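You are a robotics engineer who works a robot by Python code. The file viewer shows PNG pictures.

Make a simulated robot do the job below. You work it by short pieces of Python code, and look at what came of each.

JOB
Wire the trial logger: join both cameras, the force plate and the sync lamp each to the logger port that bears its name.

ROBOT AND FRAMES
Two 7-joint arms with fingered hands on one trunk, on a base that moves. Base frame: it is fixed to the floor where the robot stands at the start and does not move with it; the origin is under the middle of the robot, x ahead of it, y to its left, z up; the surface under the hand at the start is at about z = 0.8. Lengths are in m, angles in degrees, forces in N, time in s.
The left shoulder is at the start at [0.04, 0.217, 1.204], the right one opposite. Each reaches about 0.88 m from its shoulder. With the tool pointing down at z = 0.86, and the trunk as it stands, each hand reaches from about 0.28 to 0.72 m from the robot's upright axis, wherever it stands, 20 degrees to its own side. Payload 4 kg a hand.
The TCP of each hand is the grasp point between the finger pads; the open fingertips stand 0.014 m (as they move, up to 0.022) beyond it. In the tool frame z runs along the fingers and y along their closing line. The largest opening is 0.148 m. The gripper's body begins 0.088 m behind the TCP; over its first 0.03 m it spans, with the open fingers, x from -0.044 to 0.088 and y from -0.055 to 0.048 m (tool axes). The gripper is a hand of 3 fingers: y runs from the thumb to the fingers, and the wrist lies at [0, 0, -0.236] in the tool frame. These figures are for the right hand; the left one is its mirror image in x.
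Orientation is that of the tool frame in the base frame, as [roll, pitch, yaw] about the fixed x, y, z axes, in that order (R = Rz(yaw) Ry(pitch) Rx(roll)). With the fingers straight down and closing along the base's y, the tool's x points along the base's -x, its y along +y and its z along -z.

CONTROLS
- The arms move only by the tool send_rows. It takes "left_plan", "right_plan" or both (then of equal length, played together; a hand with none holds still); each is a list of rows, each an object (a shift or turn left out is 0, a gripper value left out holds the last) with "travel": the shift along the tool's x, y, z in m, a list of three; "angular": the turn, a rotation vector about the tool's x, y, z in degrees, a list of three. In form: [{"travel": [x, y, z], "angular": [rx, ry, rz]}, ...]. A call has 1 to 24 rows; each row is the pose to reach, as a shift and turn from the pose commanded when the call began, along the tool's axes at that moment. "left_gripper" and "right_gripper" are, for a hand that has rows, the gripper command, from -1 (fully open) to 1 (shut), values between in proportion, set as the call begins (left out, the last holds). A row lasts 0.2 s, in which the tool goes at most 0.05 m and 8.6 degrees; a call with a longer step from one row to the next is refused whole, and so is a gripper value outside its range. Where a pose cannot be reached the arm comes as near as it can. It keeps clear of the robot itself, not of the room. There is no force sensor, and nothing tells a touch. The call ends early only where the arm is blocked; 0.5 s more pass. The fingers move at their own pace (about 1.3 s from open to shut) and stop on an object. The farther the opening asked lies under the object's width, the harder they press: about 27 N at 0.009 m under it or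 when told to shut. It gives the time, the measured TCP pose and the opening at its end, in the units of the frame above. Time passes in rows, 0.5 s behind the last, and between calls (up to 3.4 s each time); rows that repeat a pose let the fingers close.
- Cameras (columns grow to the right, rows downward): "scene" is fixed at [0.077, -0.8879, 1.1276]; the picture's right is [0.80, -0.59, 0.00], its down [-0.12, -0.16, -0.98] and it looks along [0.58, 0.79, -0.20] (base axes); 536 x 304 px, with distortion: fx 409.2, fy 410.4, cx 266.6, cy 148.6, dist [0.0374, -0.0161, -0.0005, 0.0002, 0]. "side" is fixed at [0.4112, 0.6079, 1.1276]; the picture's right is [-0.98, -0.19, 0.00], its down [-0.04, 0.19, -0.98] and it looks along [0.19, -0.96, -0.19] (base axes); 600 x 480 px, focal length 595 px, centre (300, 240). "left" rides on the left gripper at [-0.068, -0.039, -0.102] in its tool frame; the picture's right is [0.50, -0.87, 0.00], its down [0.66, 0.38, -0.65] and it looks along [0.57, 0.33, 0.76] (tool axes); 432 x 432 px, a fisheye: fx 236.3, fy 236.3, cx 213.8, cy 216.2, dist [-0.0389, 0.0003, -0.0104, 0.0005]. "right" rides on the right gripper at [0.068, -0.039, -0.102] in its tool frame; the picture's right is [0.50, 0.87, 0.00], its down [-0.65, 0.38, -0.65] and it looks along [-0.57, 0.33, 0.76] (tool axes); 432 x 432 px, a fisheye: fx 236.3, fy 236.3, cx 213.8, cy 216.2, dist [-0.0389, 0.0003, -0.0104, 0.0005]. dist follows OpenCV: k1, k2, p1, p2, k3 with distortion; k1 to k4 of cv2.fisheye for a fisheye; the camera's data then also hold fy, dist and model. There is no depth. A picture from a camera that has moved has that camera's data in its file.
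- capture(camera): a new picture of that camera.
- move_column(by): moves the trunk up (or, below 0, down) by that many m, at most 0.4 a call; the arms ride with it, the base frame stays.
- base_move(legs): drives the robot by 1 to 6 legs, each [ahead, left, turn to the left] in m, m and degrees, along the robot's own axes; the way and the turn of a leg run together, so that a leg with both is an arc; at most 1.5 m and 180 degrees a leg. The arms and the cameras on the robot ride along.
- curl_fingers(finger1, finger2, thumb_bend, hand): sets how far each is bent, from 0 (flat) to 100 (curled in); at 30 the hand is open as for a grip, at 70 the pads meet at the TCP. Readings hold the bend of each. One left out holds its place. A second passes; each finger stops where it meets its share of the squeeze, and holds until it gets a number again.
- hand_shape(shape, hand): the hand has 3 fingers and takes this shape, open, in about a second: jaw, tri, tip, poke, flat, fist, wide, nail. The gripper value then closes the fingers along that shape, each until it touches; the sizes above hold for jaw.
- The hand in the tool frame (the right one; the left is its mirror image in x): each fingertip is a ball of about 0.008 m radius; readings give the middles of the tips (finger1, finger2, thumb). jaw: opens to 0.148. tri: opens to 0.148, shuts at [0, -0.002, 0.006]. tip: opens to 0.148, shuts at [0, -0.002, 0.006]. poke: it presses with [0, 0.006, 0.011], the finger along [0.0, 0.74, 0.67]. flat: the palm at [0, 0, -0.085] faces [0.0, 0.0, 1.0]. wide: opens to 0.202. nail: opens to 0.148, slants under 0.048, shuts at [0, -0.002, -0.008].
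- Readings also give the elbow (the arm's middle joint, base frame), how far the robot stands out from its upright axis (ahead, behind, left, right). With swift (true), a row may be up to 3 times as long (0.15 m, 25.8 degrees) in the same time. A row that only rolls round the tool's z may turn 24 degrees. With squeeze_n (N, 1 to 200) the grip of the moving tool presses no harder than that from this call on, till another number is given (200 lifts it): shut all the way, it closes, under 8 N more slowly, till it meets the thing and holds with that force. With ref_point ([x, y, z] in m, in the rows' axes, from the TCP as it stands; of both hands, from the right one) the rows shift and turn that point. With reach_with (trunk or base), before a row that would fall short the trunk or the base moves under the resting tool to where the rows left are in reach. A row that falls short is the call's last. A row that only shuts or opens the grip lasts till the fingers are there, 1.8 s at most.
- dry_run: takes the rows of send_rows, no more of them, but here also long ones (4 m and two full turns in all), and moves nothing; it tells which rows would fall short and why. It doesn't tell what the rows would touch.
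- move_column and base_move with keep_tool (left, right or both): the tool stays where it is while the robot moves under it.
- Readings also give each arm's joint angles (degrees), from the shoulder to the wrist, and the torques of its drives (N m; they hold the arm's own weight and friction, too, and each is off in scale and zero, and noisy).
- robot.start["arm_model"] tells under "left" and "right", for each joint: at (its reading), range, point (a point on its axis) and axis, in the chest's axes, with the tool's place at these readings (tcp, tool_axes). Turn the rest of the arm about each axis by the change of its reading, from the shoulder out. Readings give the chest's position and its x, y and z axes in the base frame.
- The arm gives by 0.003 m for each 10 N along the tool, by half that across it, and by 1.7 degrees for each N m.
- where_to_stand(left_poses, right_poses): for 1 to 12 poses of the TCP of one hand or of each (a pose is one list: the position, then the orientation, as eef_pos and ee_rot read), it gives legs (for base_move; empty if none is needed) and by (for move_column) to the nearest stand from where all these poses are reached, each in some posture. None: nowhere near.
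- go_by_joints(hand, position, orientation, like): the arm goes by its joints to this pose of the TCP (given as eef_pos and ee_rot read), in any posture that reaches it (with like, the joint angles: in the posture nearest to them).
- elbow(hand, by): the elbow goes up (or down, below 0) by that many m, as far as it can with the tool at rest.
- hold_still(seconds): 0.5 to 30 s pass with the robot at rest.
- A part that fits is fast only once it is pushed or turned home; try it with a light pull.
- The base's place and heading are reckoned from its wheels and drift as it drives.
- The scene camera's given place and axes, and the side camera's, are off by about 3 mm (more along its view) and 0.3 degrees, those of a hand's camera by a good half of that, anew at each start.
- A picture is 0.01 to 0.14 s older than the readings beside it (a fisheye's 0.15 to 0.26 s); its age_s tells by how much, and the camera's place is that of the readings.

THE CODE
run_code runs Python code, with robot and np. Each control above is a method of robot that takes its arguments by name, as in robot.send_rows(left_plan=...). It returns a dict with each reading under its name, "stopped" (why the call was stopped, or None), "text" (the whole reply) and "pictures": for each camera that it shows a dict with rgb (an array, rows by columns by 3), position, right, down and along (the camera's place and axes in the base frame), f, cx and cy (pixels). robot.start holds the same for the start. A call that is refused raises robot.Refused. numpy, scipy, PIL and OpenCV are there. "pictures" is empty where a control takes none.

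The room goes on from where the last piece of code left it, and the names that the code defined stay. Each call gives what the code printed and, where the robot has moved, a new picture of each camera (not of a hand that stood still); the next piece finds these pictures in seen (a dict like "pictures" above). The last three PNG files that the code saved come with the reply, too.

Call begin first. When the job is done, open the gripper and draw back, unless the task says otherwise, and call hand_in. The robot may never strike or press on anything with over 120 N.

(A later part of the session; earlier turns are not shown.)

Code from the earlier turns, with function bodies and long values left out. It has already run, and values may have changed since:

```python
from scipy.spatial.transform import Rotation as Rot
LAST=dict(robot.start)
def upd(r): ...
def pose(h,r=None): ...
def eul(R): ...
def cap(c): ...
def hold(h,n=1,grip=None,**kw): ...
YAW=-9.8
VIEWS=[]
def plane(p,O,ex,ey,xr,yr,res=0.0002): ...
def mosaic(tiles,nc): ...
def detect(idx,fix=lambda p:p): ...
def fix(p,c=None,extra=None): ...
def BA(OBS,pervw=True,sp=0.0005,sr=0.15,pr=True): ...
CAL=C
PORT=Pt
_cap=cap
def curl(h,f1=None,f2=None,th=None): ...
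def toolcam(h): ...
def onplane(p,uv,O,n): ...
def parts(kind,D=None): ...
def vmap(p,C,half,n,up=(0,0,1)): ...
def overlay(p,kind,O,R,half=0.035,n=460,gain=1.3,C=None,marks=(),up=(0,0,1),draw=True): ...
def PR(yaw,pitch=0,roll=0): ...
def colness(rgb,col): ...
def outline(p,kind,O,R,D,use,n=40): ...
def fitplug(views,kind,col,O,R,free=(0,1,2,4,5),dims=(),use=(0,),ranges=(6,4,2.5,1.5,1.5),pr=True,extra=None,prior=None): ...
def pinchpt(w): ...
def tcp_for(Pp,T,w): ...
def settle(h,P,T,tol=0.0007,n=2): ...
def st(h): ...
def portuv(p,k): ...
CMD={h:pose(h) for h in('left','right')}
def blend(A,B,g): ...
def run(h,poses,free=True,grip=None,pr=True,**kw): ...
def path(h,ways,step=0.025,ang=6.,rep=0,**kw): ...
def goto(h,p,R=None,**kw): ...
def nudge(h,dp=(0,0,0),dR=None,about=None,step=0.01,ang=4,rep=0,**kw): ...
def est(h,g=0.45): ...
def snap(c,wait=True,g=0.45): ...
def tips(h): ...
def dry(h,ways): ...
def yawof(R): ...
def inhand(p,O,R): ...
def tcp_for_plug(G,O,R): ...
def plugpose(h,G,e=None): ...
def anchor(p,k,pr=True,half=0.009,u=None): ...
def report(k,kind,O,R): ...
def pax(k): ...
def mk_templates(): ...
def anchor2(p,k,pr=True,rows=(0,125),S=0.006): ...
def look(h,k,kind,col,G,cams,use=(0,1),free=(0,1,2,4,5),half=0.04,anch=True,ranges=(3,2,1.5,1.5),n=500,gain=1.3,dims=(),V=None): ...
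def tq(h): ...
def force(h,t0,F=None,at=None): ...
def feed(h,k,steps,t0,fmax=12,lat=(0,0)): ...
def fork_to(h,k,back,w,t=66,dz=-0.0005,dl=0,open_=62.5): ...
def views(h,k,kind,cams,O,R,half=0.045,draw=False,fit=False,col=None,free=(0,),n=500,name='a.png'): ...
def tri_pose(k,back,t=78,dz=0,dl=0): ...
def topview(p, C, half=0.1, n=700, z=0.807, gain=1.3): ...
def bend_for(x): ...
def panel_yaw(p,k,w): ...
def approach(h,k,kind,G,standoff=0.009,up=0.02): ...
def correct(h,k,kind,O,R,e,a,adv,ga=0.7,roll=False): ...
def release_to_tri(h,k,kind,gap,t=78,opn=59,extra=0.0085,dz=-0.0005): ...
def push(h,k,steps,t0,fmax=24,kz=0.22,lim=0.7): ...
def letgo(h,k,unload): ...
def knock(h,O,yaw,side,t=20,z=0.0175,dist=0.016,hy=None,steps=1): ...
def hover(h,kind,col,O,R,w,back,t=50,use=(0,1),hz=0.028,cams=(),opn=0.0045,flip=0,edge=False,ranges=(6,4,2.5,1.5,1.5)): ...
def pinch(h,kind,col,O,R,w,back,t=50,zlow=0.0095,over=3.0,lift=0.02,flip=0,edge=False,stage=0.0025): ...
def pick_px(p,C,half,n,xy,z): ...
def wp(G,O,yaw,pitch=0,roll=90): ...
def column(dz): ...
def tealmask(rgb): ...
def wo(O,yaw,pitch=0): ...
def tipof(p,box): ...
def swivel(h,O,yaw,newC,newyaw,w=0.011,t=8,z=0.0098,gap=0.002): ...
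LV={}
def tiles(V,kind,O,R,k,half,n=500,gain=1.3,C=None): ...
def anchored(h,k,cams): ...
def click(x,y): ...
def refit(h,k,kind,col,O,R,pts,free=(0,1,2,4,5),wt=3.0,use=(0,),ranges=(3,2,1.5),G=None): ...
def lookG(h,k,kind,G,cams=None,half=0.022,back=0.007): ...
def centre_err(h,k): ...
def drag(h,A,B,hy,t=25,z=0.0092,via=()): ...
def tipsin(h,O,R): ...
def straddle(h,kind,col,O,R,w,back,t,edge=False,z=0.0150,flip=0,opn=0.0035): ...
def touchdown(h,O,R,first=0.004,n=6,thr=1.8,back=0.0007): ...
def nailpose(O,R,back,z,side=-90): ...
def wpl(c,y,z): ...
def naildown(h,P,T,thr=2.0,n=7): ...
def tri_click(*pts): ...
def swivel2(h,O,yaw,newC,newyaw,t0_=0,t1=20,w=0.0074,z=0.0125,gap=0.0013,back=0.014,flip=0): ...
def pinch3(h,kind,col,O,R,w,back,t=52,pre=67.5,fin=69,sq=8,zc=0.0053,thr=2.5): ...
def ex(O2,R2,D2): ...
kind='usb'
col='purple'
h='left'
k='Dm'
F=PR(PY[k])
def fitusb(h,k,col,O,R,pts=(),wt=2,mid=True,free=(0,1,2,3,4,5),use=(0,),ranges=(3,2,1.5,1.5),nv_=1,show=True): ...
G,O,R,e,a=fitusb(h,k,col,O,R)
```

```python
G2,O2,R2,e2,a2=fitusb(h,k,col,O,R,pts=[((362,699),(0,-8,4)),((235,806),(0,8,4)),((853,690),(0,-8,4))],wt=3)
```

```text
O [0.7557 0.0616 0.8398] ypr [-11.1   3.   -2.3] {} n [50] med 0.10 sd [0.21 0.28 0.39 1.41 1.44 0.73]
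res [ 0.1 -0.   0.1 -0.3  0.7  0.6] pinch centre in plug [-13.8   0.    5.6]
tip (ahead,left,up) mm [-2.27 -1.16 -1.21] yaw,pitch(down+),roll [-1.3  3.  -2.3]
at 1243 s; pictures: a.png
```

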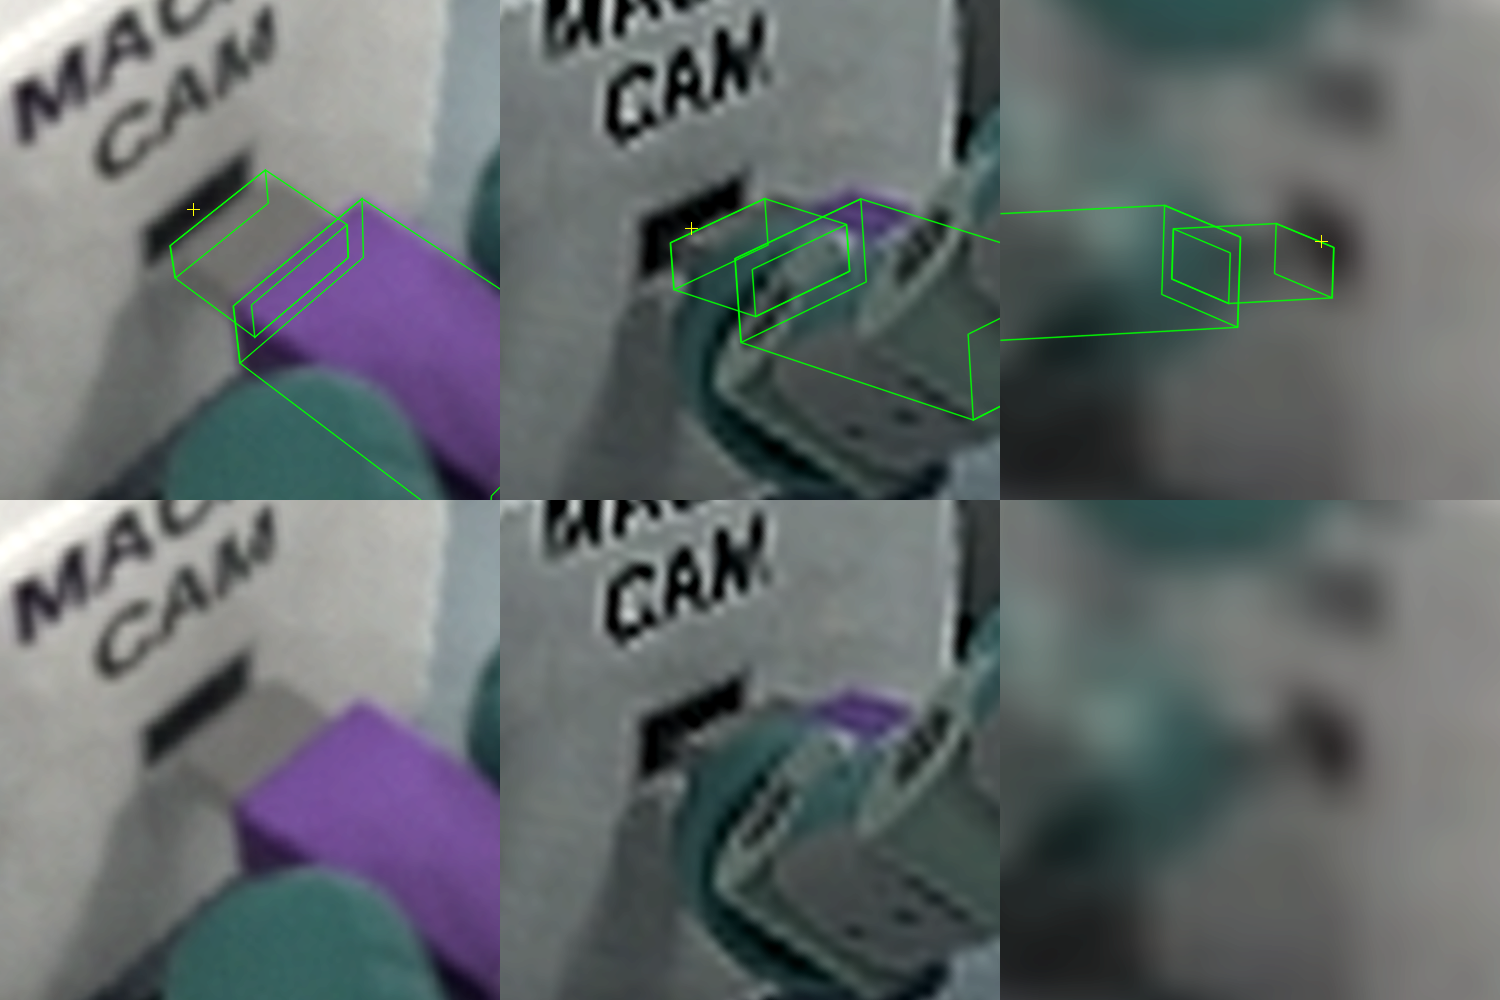

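```python
nudge(h,F@np.array([0.0005,0.0008,0.0009]),free=False,step=0.004)
t0=tq(h)
feed(h,k,[1.5,1.5,1.5],t0,fmax=6)
O,R,e,a=lookG(h,k,kind,G)
G2,O,R,e,a=fitusb(h,k,col,O,R)
```

```text
left cmd [0.744  0.0645 0.8593] read-cmd [0.3 1.4 0.1] [ 0.  -0.1 -0. ]
fed 1.5 F [ 0.5 -0.2 -0.4] read-cmd [ 0.2 -0.1 -0.1] [64.0, 64.0, 100.0]
fed 3.0 F [-1.3 -0.   1. ] read-cmd [-0.4  1.  -0.6] [64.0, 64.0, 100.0]
fed 4.5 F [-1.3 -0.   0. ] read-cmd [-0.5  1.9 -1.4] [64.0, 64.0, 99.0]
left anchor shift mm [-1.3  2.3 -2.6] ncc 0.95
tip (ahead,left,up) mm [ 0.97  1.65 -2.9 ] yaw,pitch(down+),roll [-1.5  3.1 -1.9]
O [0.7583 0.0639 0.8424] ypr [-13.   11.1  -4.5] {} n [49] med 0.15 sd [0.32 0.28 0.37 2.39 1.58 0.87]
res [] pinch centre in plug [-12.6   0.1  -0.4]
tip (ahead,left,up) mm [-0.23  1.19 -0.04] yaw,pitch(down+),roll [-3.2 11.1 -4.5]
at 1246 s; pictures: scene, left, side, a.png
```

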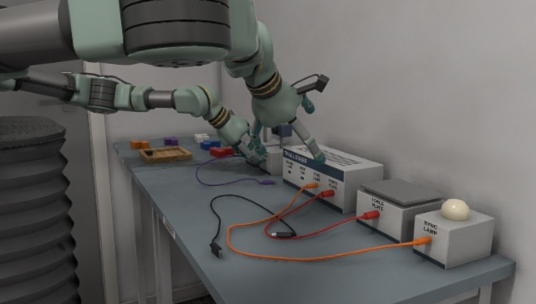

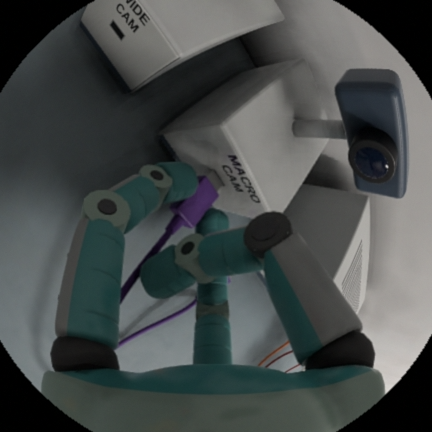

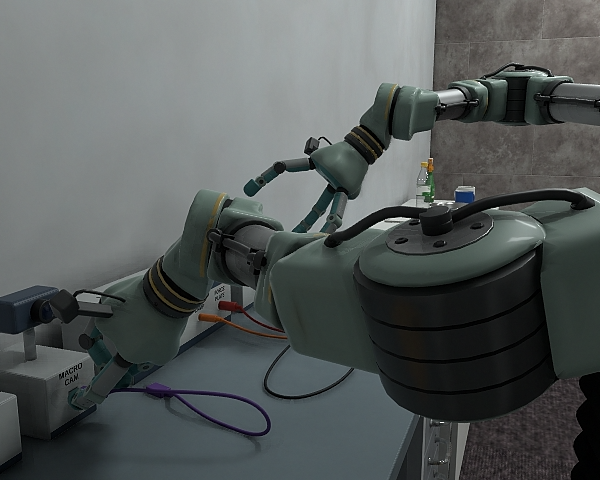

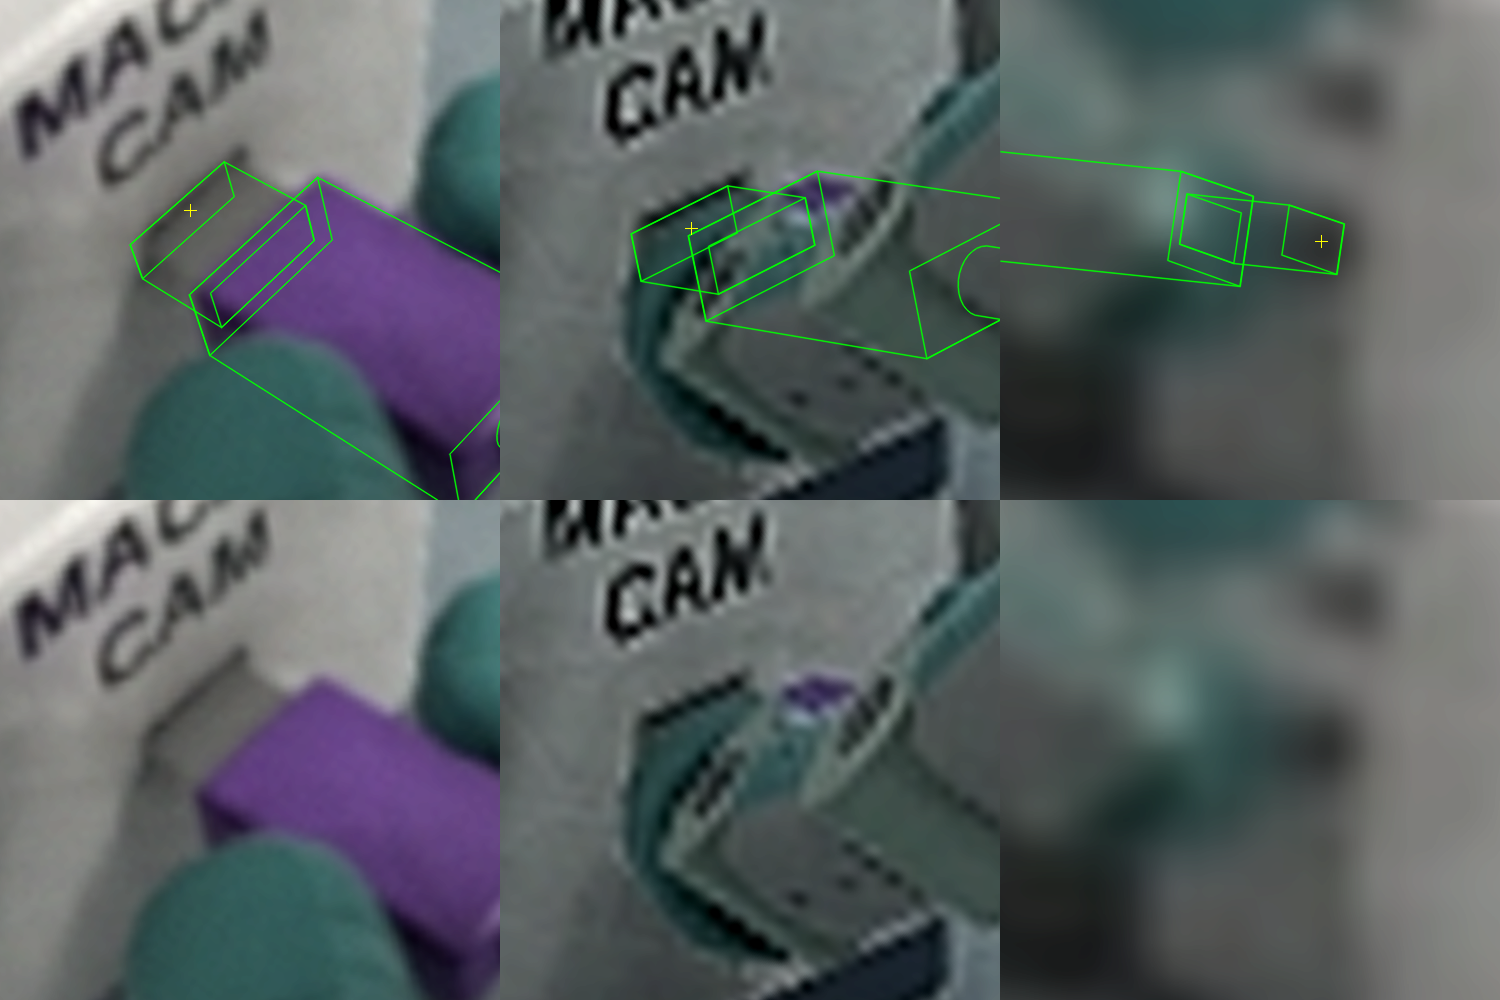

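```python
hold(h,1)
print(np.round(F.T@(pose(h)[0]-CMD[h][0])*1000,1), np.round(force(h,t0,F),1), LAST[h+'_joint angles'], LAST[h+'_bend'])
O,R,e,a=lookG(h,k,kind,G)
G2,O,R,e,a=fitusb(h,k,col,O,R)
```

```text
[-0.3  1.7 -1.3] [ 0.1 -0.4 -0.5] [72.9, 17.0, -78.1, 70.6, 57.1, -68.4, -108.0] [64.0, 64.0, 100.0]
left anchor shift mm [-1.2  2.3 -2.5] ncc 0.95
tip (ahead,left,up) mm [ 1.07  1.6  -2.81] yaw,pitch(down+),roll [-1.5  3.1 -1.9]
O [0.7583 0.0638 0.8424] ypr [-13.3  11.8  -6. ] {} n [49] med 0.12 sd [0.35 0.3  0.39 2.66 1.51 0.92]
res [] pinch centre in plug [-12.4   0.1  -0.5]
tip (ahead,left,up) mm [-0.31  1.07 -0.14] yaw,pitch(down+),roll [-3.5 11.8 -6. ]
at 1247 s; pictures: scene, side, a.png
```

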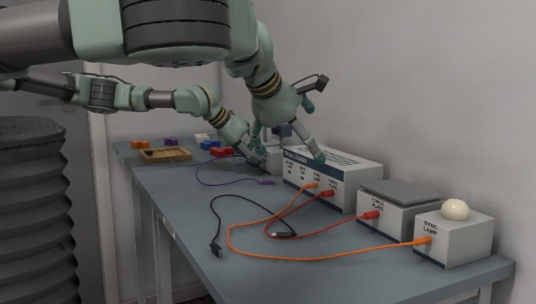

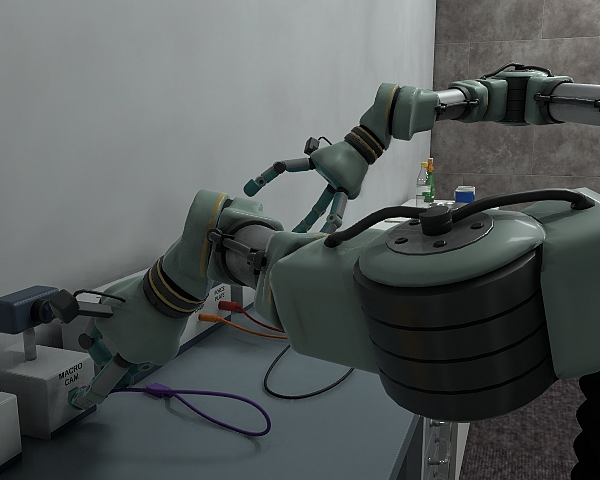

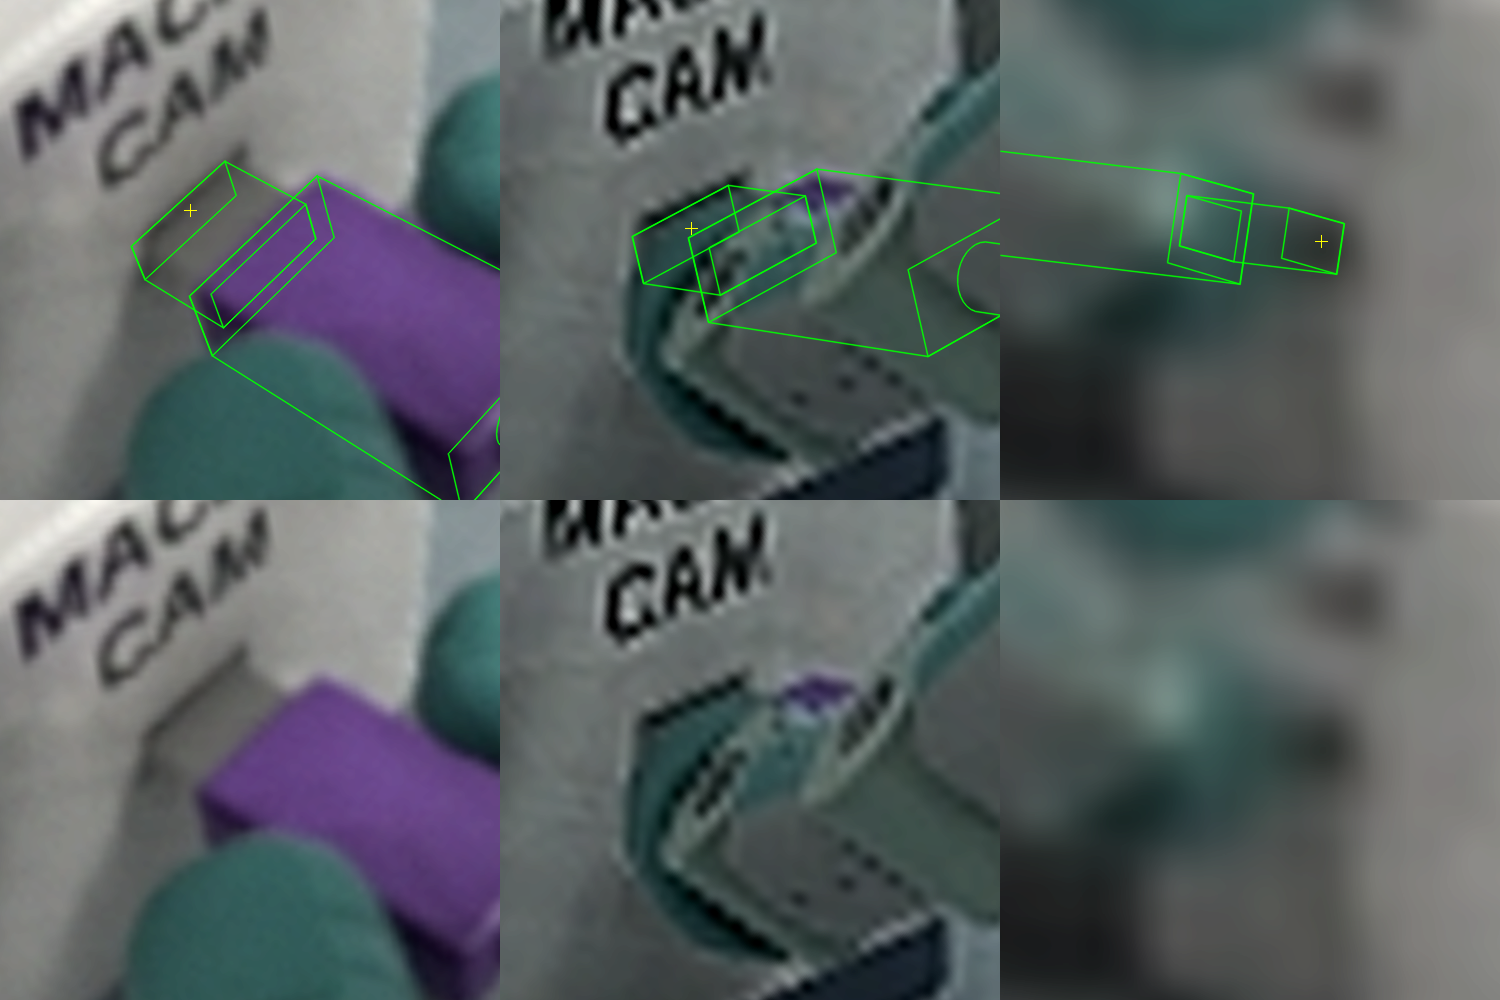

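```python
from PIL import Image
V=LV['V']
print(LAST[h+'_fingertips'], pose(h)[0], Rot.from_matrix(CMD[h][1].T@pose(h)[1]).as_rotvec(degrees=True))
print([ (j['range']) for j in robot.start['arm_model']['left']['joints']] if 'joints' in robot.start['arm_model']['left'] else robot.start['arm_model']['left'].keys())
im1=Image.fromarray(V[0]['rgb']).resize((1000,1000),Image.BICUBIC)
im2=Image.fromarray(V[1]['rgb'][240:460,0:220]).resize((1000,1000),Image.BICUBIC)
W=Image.new('RGB',(2000,1000)); W.paste(im1,(0,0)); W.paste(im2,(1000,0)); W=W.point(lambda v:min(255,int(v*1.4))); W.save('a.png')
```

```text
[[-0.0154, 0.0091, 0.0083], [0.0149, 0.0092, 0.0069], [-0.0004, 0.0279, -0.0387]] [0.7485 0.0655 0.858 ] [0.1112 0.0036 0.029 ]
dict_keys(['at', 'range', 'point', 'axis', 'slides', 'tcp', 'tool_axes'])
at 1247 s; pictures: a.png
```

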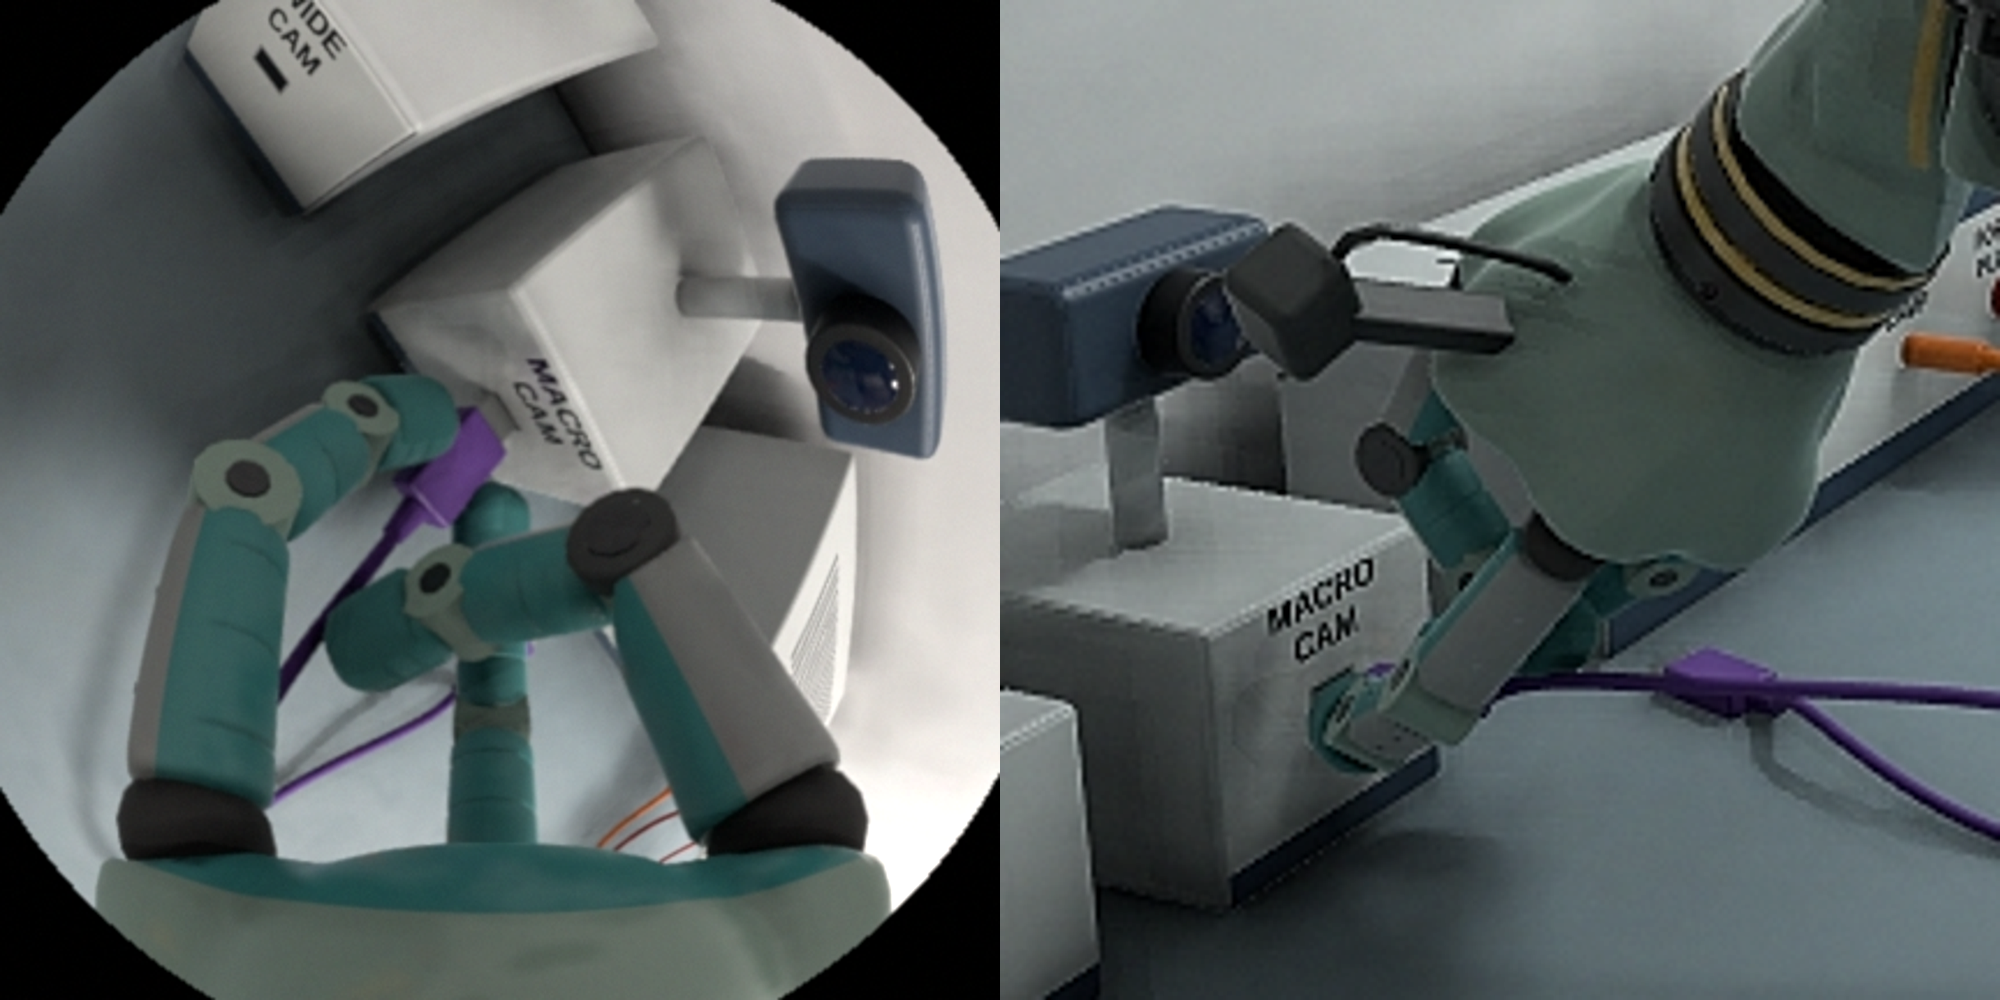

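```python
LVs=[p for p in VIEWS[-12:] if p['rgb'].shape[0]==432]
print(len(LVs))
for p in LVs: print(np.round(p['position'],4),np.round(p['along'],4),np.round(p['tcp'][0],4))
ims=[Image.fromarray(p['rgb'][140:260,150:290]).resize((700,600),Image.BICUBIC) for p in LVs[-4:]]
W=Image.new('RGB',(1400,1200))
for i,im in enumerate(ims): W.paste(im,((i%2)*700,(i//2)*600))
W=W.point(lambda v:min(255,int(v*1.4))); W.save('a.png')
```

```text
4
[0.7075 0.1413 0.9539] [ 0.2168 -0.6236 -0.7512] [0.7424 0.064  0.857 ]
[0.7082 0.1411 0.9548] [ 0.2179 -0.625  -0.7496] [0.7435 0.0639 0.8584]
[0.7148 0.1399 0.9592] [ 0.2164 -0.6251 -0.75  ] [0.7485 0.0643 0.8589]
[0.7147 0.1399 0.9592] [ 0.2164 -0.6251 -0.75  ] [0.7485 0.0643 0.8589]
at 1247 s; pictures: a.png
```

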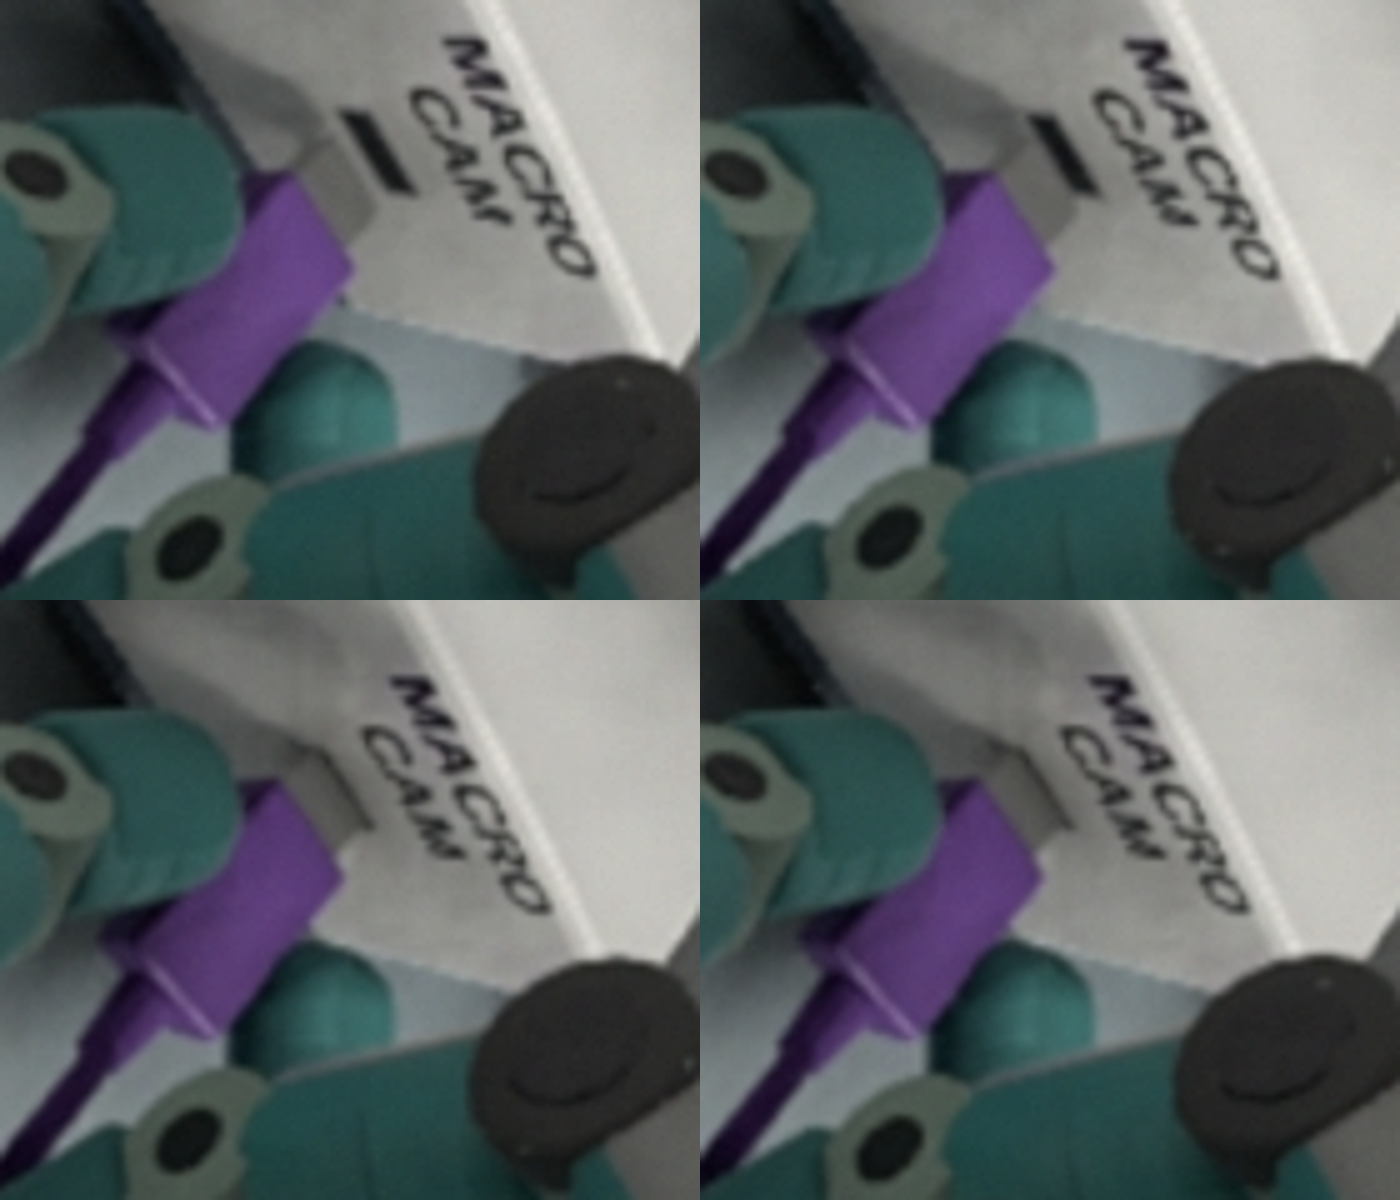

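```python
OFF={}
for c in('left','right'):
    L=[p for p in VIEWS if p.get('cam')==c and 'tcp' in p]
    o=np.array([p['tcp'][1].T@(p['position']-p['tcp'][0]) for p in L]); 
    Rs=Rot.from_matrix([p['tcp'][1].T@np.array([p['right'],p['down'],p['along']]).T for p in L])
    m=Rs.mean(); dv=(Rs*m.inv()).as_rotvec(degrees=True)
    print(c,len(L),np.round(np.median(o,0)*1000,2),np.round(o.std(0)*1000,2),np.round(dv.std(0),3)); print(np.round(o[-8:]*1000,1))
    OFF[c]=(np.median(o,0),m.as_matrix())
```

```text
left 23 [ -68.77  -39.94 -102.35] [0.74 1.18 0.73] [0.09  0.061 0.092]
[[ -68.7  -41.1 -103.4]
 [ -69.1  -40.6 -102.6]
 [ -69.1  -40.6 -102.6]
 [ -68.9  -39.7 -102.3]
 [ -68.8  -37.8 -102.1]
 [ -68.8  -37.3 -102. ]
 [ -67.2  -41.2 -103.3]
 [ -67.2  -41.2 -103.4]]
right 222 [  68.05  -38.58 -102.49] [0.93 1.   0.84] [0.088 0.08  0.074]
[[  67.5  -36.9 -102.8]
 [  68.   -38.  -102.9]
 [  67.9  -38.4 -104.1]
 [  68.7  -38.8 -103.2]
 [  66.9  -38.8 -103.2]
 [  66.5  -39.2 -103.1]
 [  67.8  -37.4 -102.4]
 [  67.3  -39.3 -101.9]]
at 1247 s; pictures: none, as the robot has not moved
```

```python
print(CAL)
OFF['left']=(OFF['right'][0]*np.array([-1,1,1]),OFF['left'][1])
def snap(c,wait=True,g=0.45):
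    if wait: upd(robot.hold_still(seconds=0.5))
    p=_cap(c)
    if c in CMD:
        P2,T2=est(c,g); p['position']=P2+T2@OFF[c][0]
        p['right'],p['down'],p['along']=(T2@OFF[c][1]).T
        p['tcp']=(P2,T2)
    VIEWS.append(p); return fix(p)
O,R,e,a=lookG(h,k,kind,G)
G2,O,R,e,a=fitusb(h,k,col,O,R)
```

```text
{'right': array([-0.    ,  0.0023,  0.0035, -0.0034,  0.0026, -0.0007]), 'left': array([ 0.0004, -0.0002,  0.0015, -0.0022,  0.0016, -0.0003]), 'scene': array([-0.0015,  0.0012, -0.0006, -0.0054, -0.0011, -0.0006]), 'side': array([ 0.002 , -0.0003,  0.0006, -0.0035,  0.0027,  0.0011])}
left anchor shift mm [ 0.   0.8 -0.6] ncc 0.95
tip (ahead,left,up) mm [ 2.51  0.35 -0.89] yaw,pitch(down+),roll [-1.5  3.1 -1.9]
O [0.7592 0.0624 0.8408] ypr [-12.    8.7  -2.9] {} n [51] med 0.11 sd [0.32 0.3  0.44 2.38 1.3  0.76]
res [] pinch centre in plug [-12.7   0.1   3.8]
tip (ahead,left,up) mm [ 0.92  0.05 -1.25] yaw,pitch(down+),roll [-2.2  8.7 -2.9]
at 1247 s; pictures: scene, side, a.png
```

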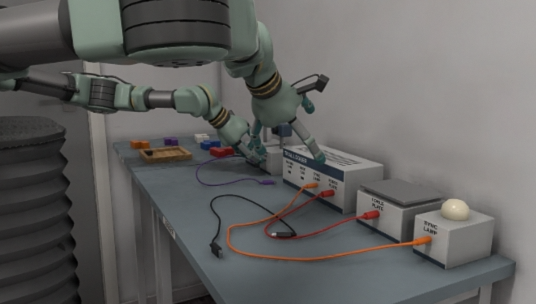

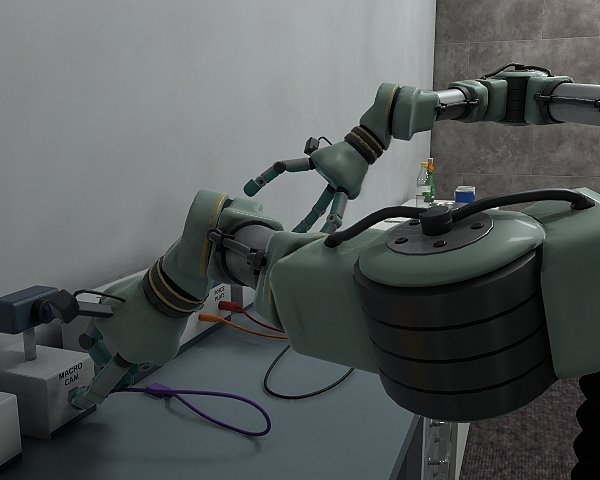

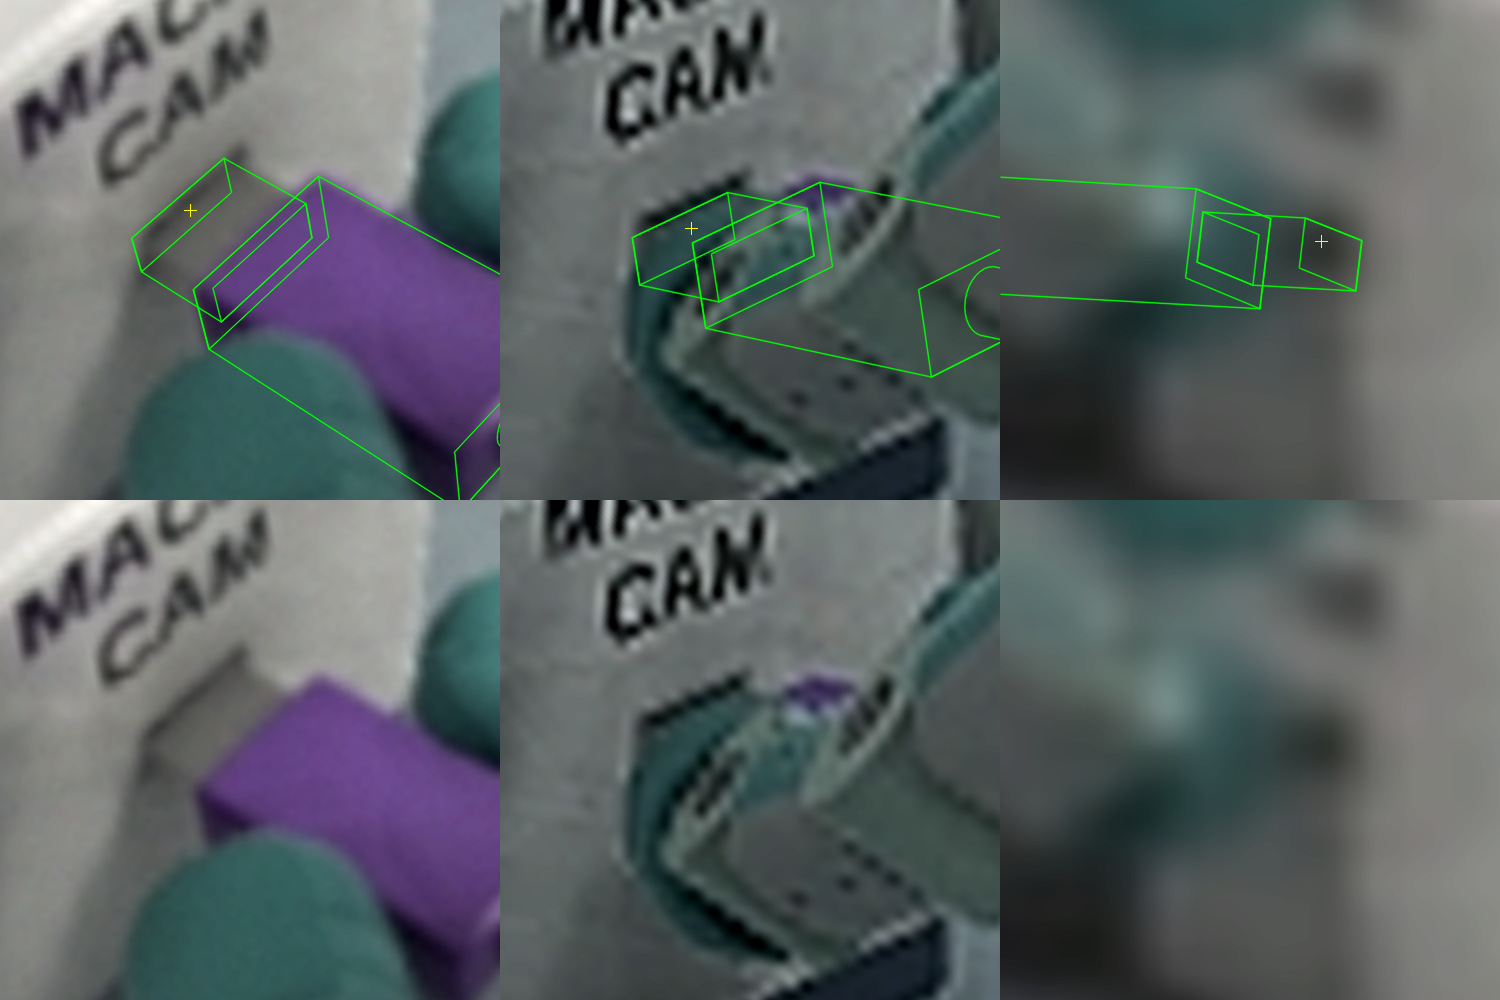

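```python
G=G2
correct(h,k,kind,O,R,np.array([0,0,-0.0008]),a,-0.0002,ga=0.8)
O,R,e,a=lookG(h,k,kind,G)
G,O,R,e,a=fitusb(h,k,col,O,R)
```

```text
left cmd [0.7459 0.0635 0.8575] read-cmd [-0.3  1.4 -0.9] [-0.1  0.1  0.3]
left anchor shift mm [ 0.4  1.2 -0.8] ncc 0.97
tip (ahead,left,up) mm [ 0.84  0.34 -0.57] yaw,pitch(down+),roll [-0.3  1.8 -2.9]
O [0.759  0.0623 0.84  ] ypr [-10.2   2.7  -4.1] {} n [51] med 0.12 sd [0.33 0.31 0.42 1.89 1.58 0.78]
res [] pinch centre in plug [-12.8   0.1   3.9]
tip (ahead,left,up) mm [ 0.93  0.19 -1.03] yaw,pitch(down+),roll [-0.4  2.7 -4.1]
at 1249 s; pictures: scene, left, side, a.png
```

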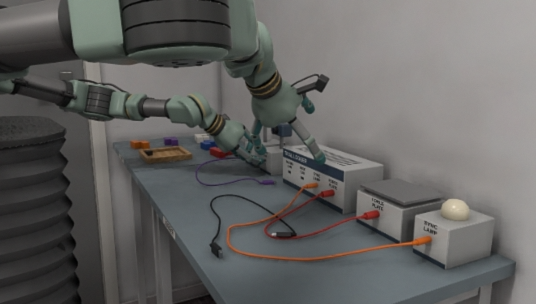

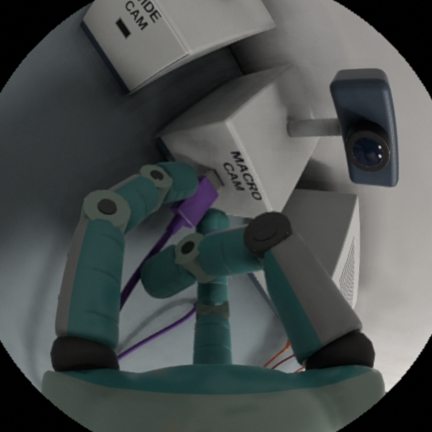

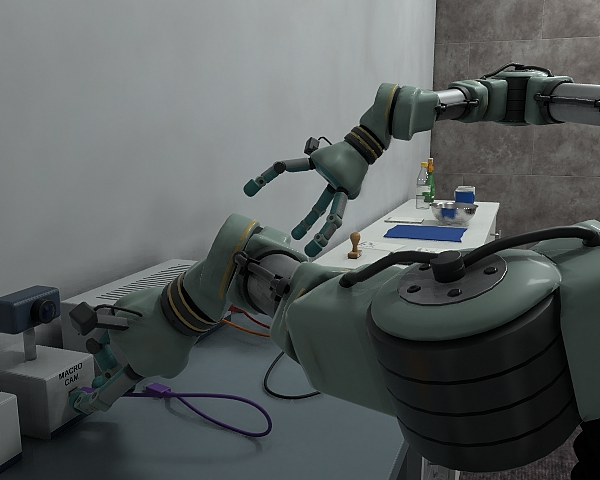

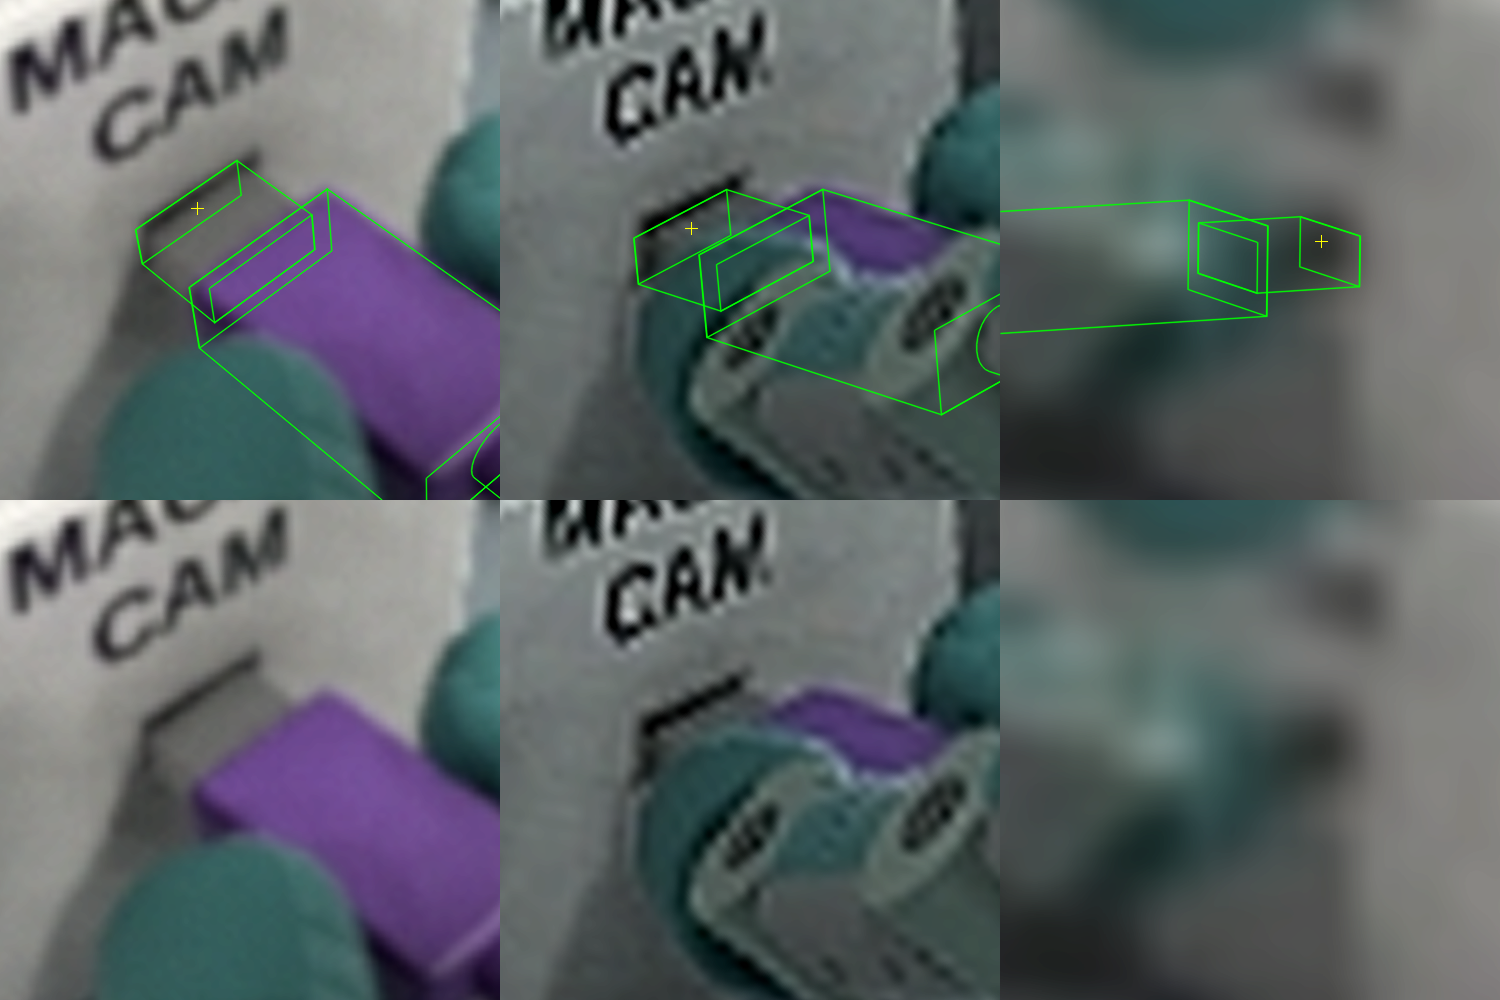

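```python
correct(h,k,kind,O,R,np.array([0,0,-0.0007]),np.array([0,2.0,-4.1]),0.0,ga=0.7,roll=True)
t0=tq(h)
feed(h,k,[1.0,1.0,1.0],t0,fmax=6,lat=(0,0.1))
O,R,e,a=lookG(h,k,kind,G)
G,O,R,e,a=fitusb(h,k,col,O,R)
```

```text
left cmd [0.7454 0.0627 0.8575] read-cmd [-0.3  0.4 -0.7] [-0.1  0.3  0. ]
fed 1.0 F [-2.6  0.5  1.6] read-cmd [-0.9  0.3 -0.8] [64.0, 64.0, 100.0]
fed 2.0 F [-2.   0.6  0.8] read-cmd [-0.7 -0.   0.3] [64.0, 64.0, 99.0]
fed 3.0 F [-1.   0.3  0.7] read-cmd [-1.1  0.1 -0.3] [64.0, 64.0, 99.0]
left anchor shift mm [ 0.8  0.8 -0.1] ncc 0.97
tip (ahead,left,up) mm [ 4.23 -0.46  0.84] yaw,pitch(down+),roll [-0.4  1.4 -1.2]
O [0.763  0.0561 0.8331] ypr [-16.    7.9 -15.2] {} n [36] med 0.07 sd [2.03 0.96 2.04 2.9  3.77 1.39]
res [] pinch centre in plug [-16.5  -0.   11.3]
tip (ahead,left,up) mm [ 5.74 -6.17 -8.8 ] yaw,pitch(down+),roll [ -6.2   7.9 -15.2]
at 1251 s; pictures: scene, side, a.png
```

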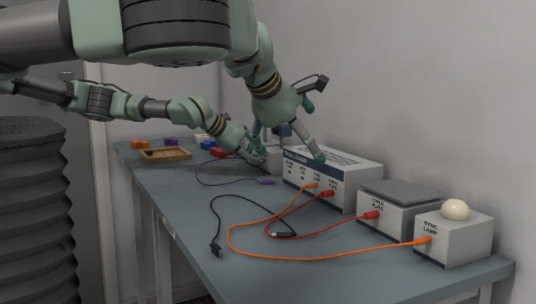

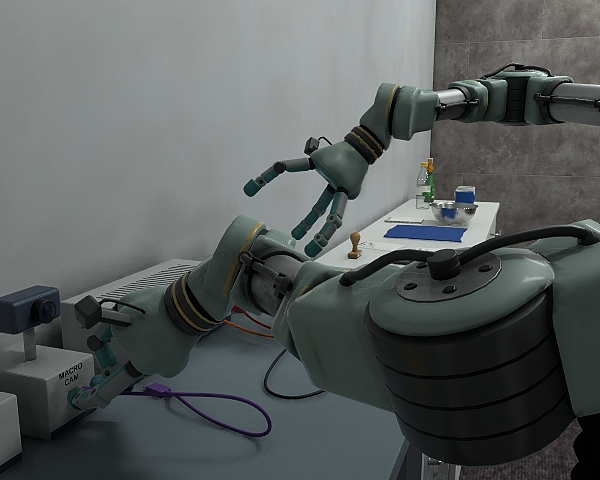

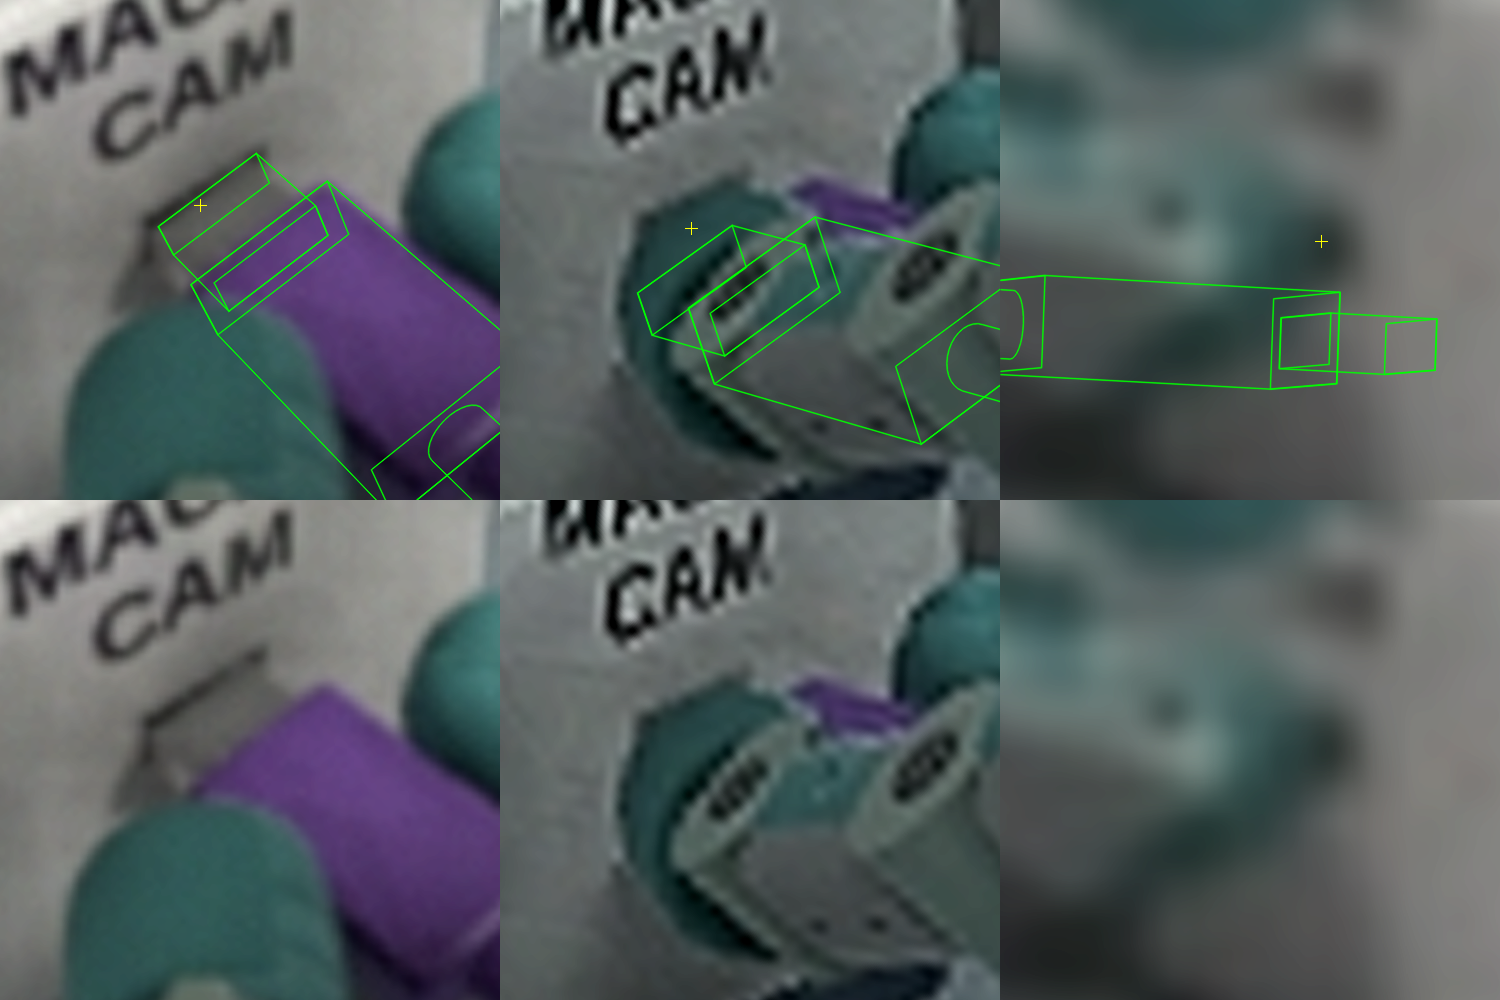

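```python
R=PR(YAW,4,-2); O=PORT[k]+F@np.array([0.0009,0,-0.0005])-R[:,0]*0.010
G,O,R,e,a=fitusb(h,k,col,O,R,pts=[((326,683),(0,-8,4)),((822,678),(0,-8,4)),((428,970),(-27.5,8,4))],wt=3,ranges=(1.5,1.5,1))
im=Image.fromarray(plane(LV['V'][0],PORT[k],*pax(k),(-0.012,0.012),(-0.012,0.012),0.00003)[0]); im=im.point(lambda v:min(255,int(v*1.8))); im.save('b.png')
```

```text
O [0.7599 0.0614 0.8396] ypr [-7.1 -0.2 -3.7] {} n [49] med 0.10 sd [0.3  0.28 0.44 1.52 1.27 0.39]
res [ 0.  -0.  -0.3  0.8 -2.3  0. ] pinch centre in plug [-10.4  -0.1   6.6]
tip (ahead,left,up) mm [ 1.91  0.03 -0.87] yaw,pitch(down+),roll [ 2.7 -0.2 -3.7]
at 1251 s; pictures: a.png, b.png
```

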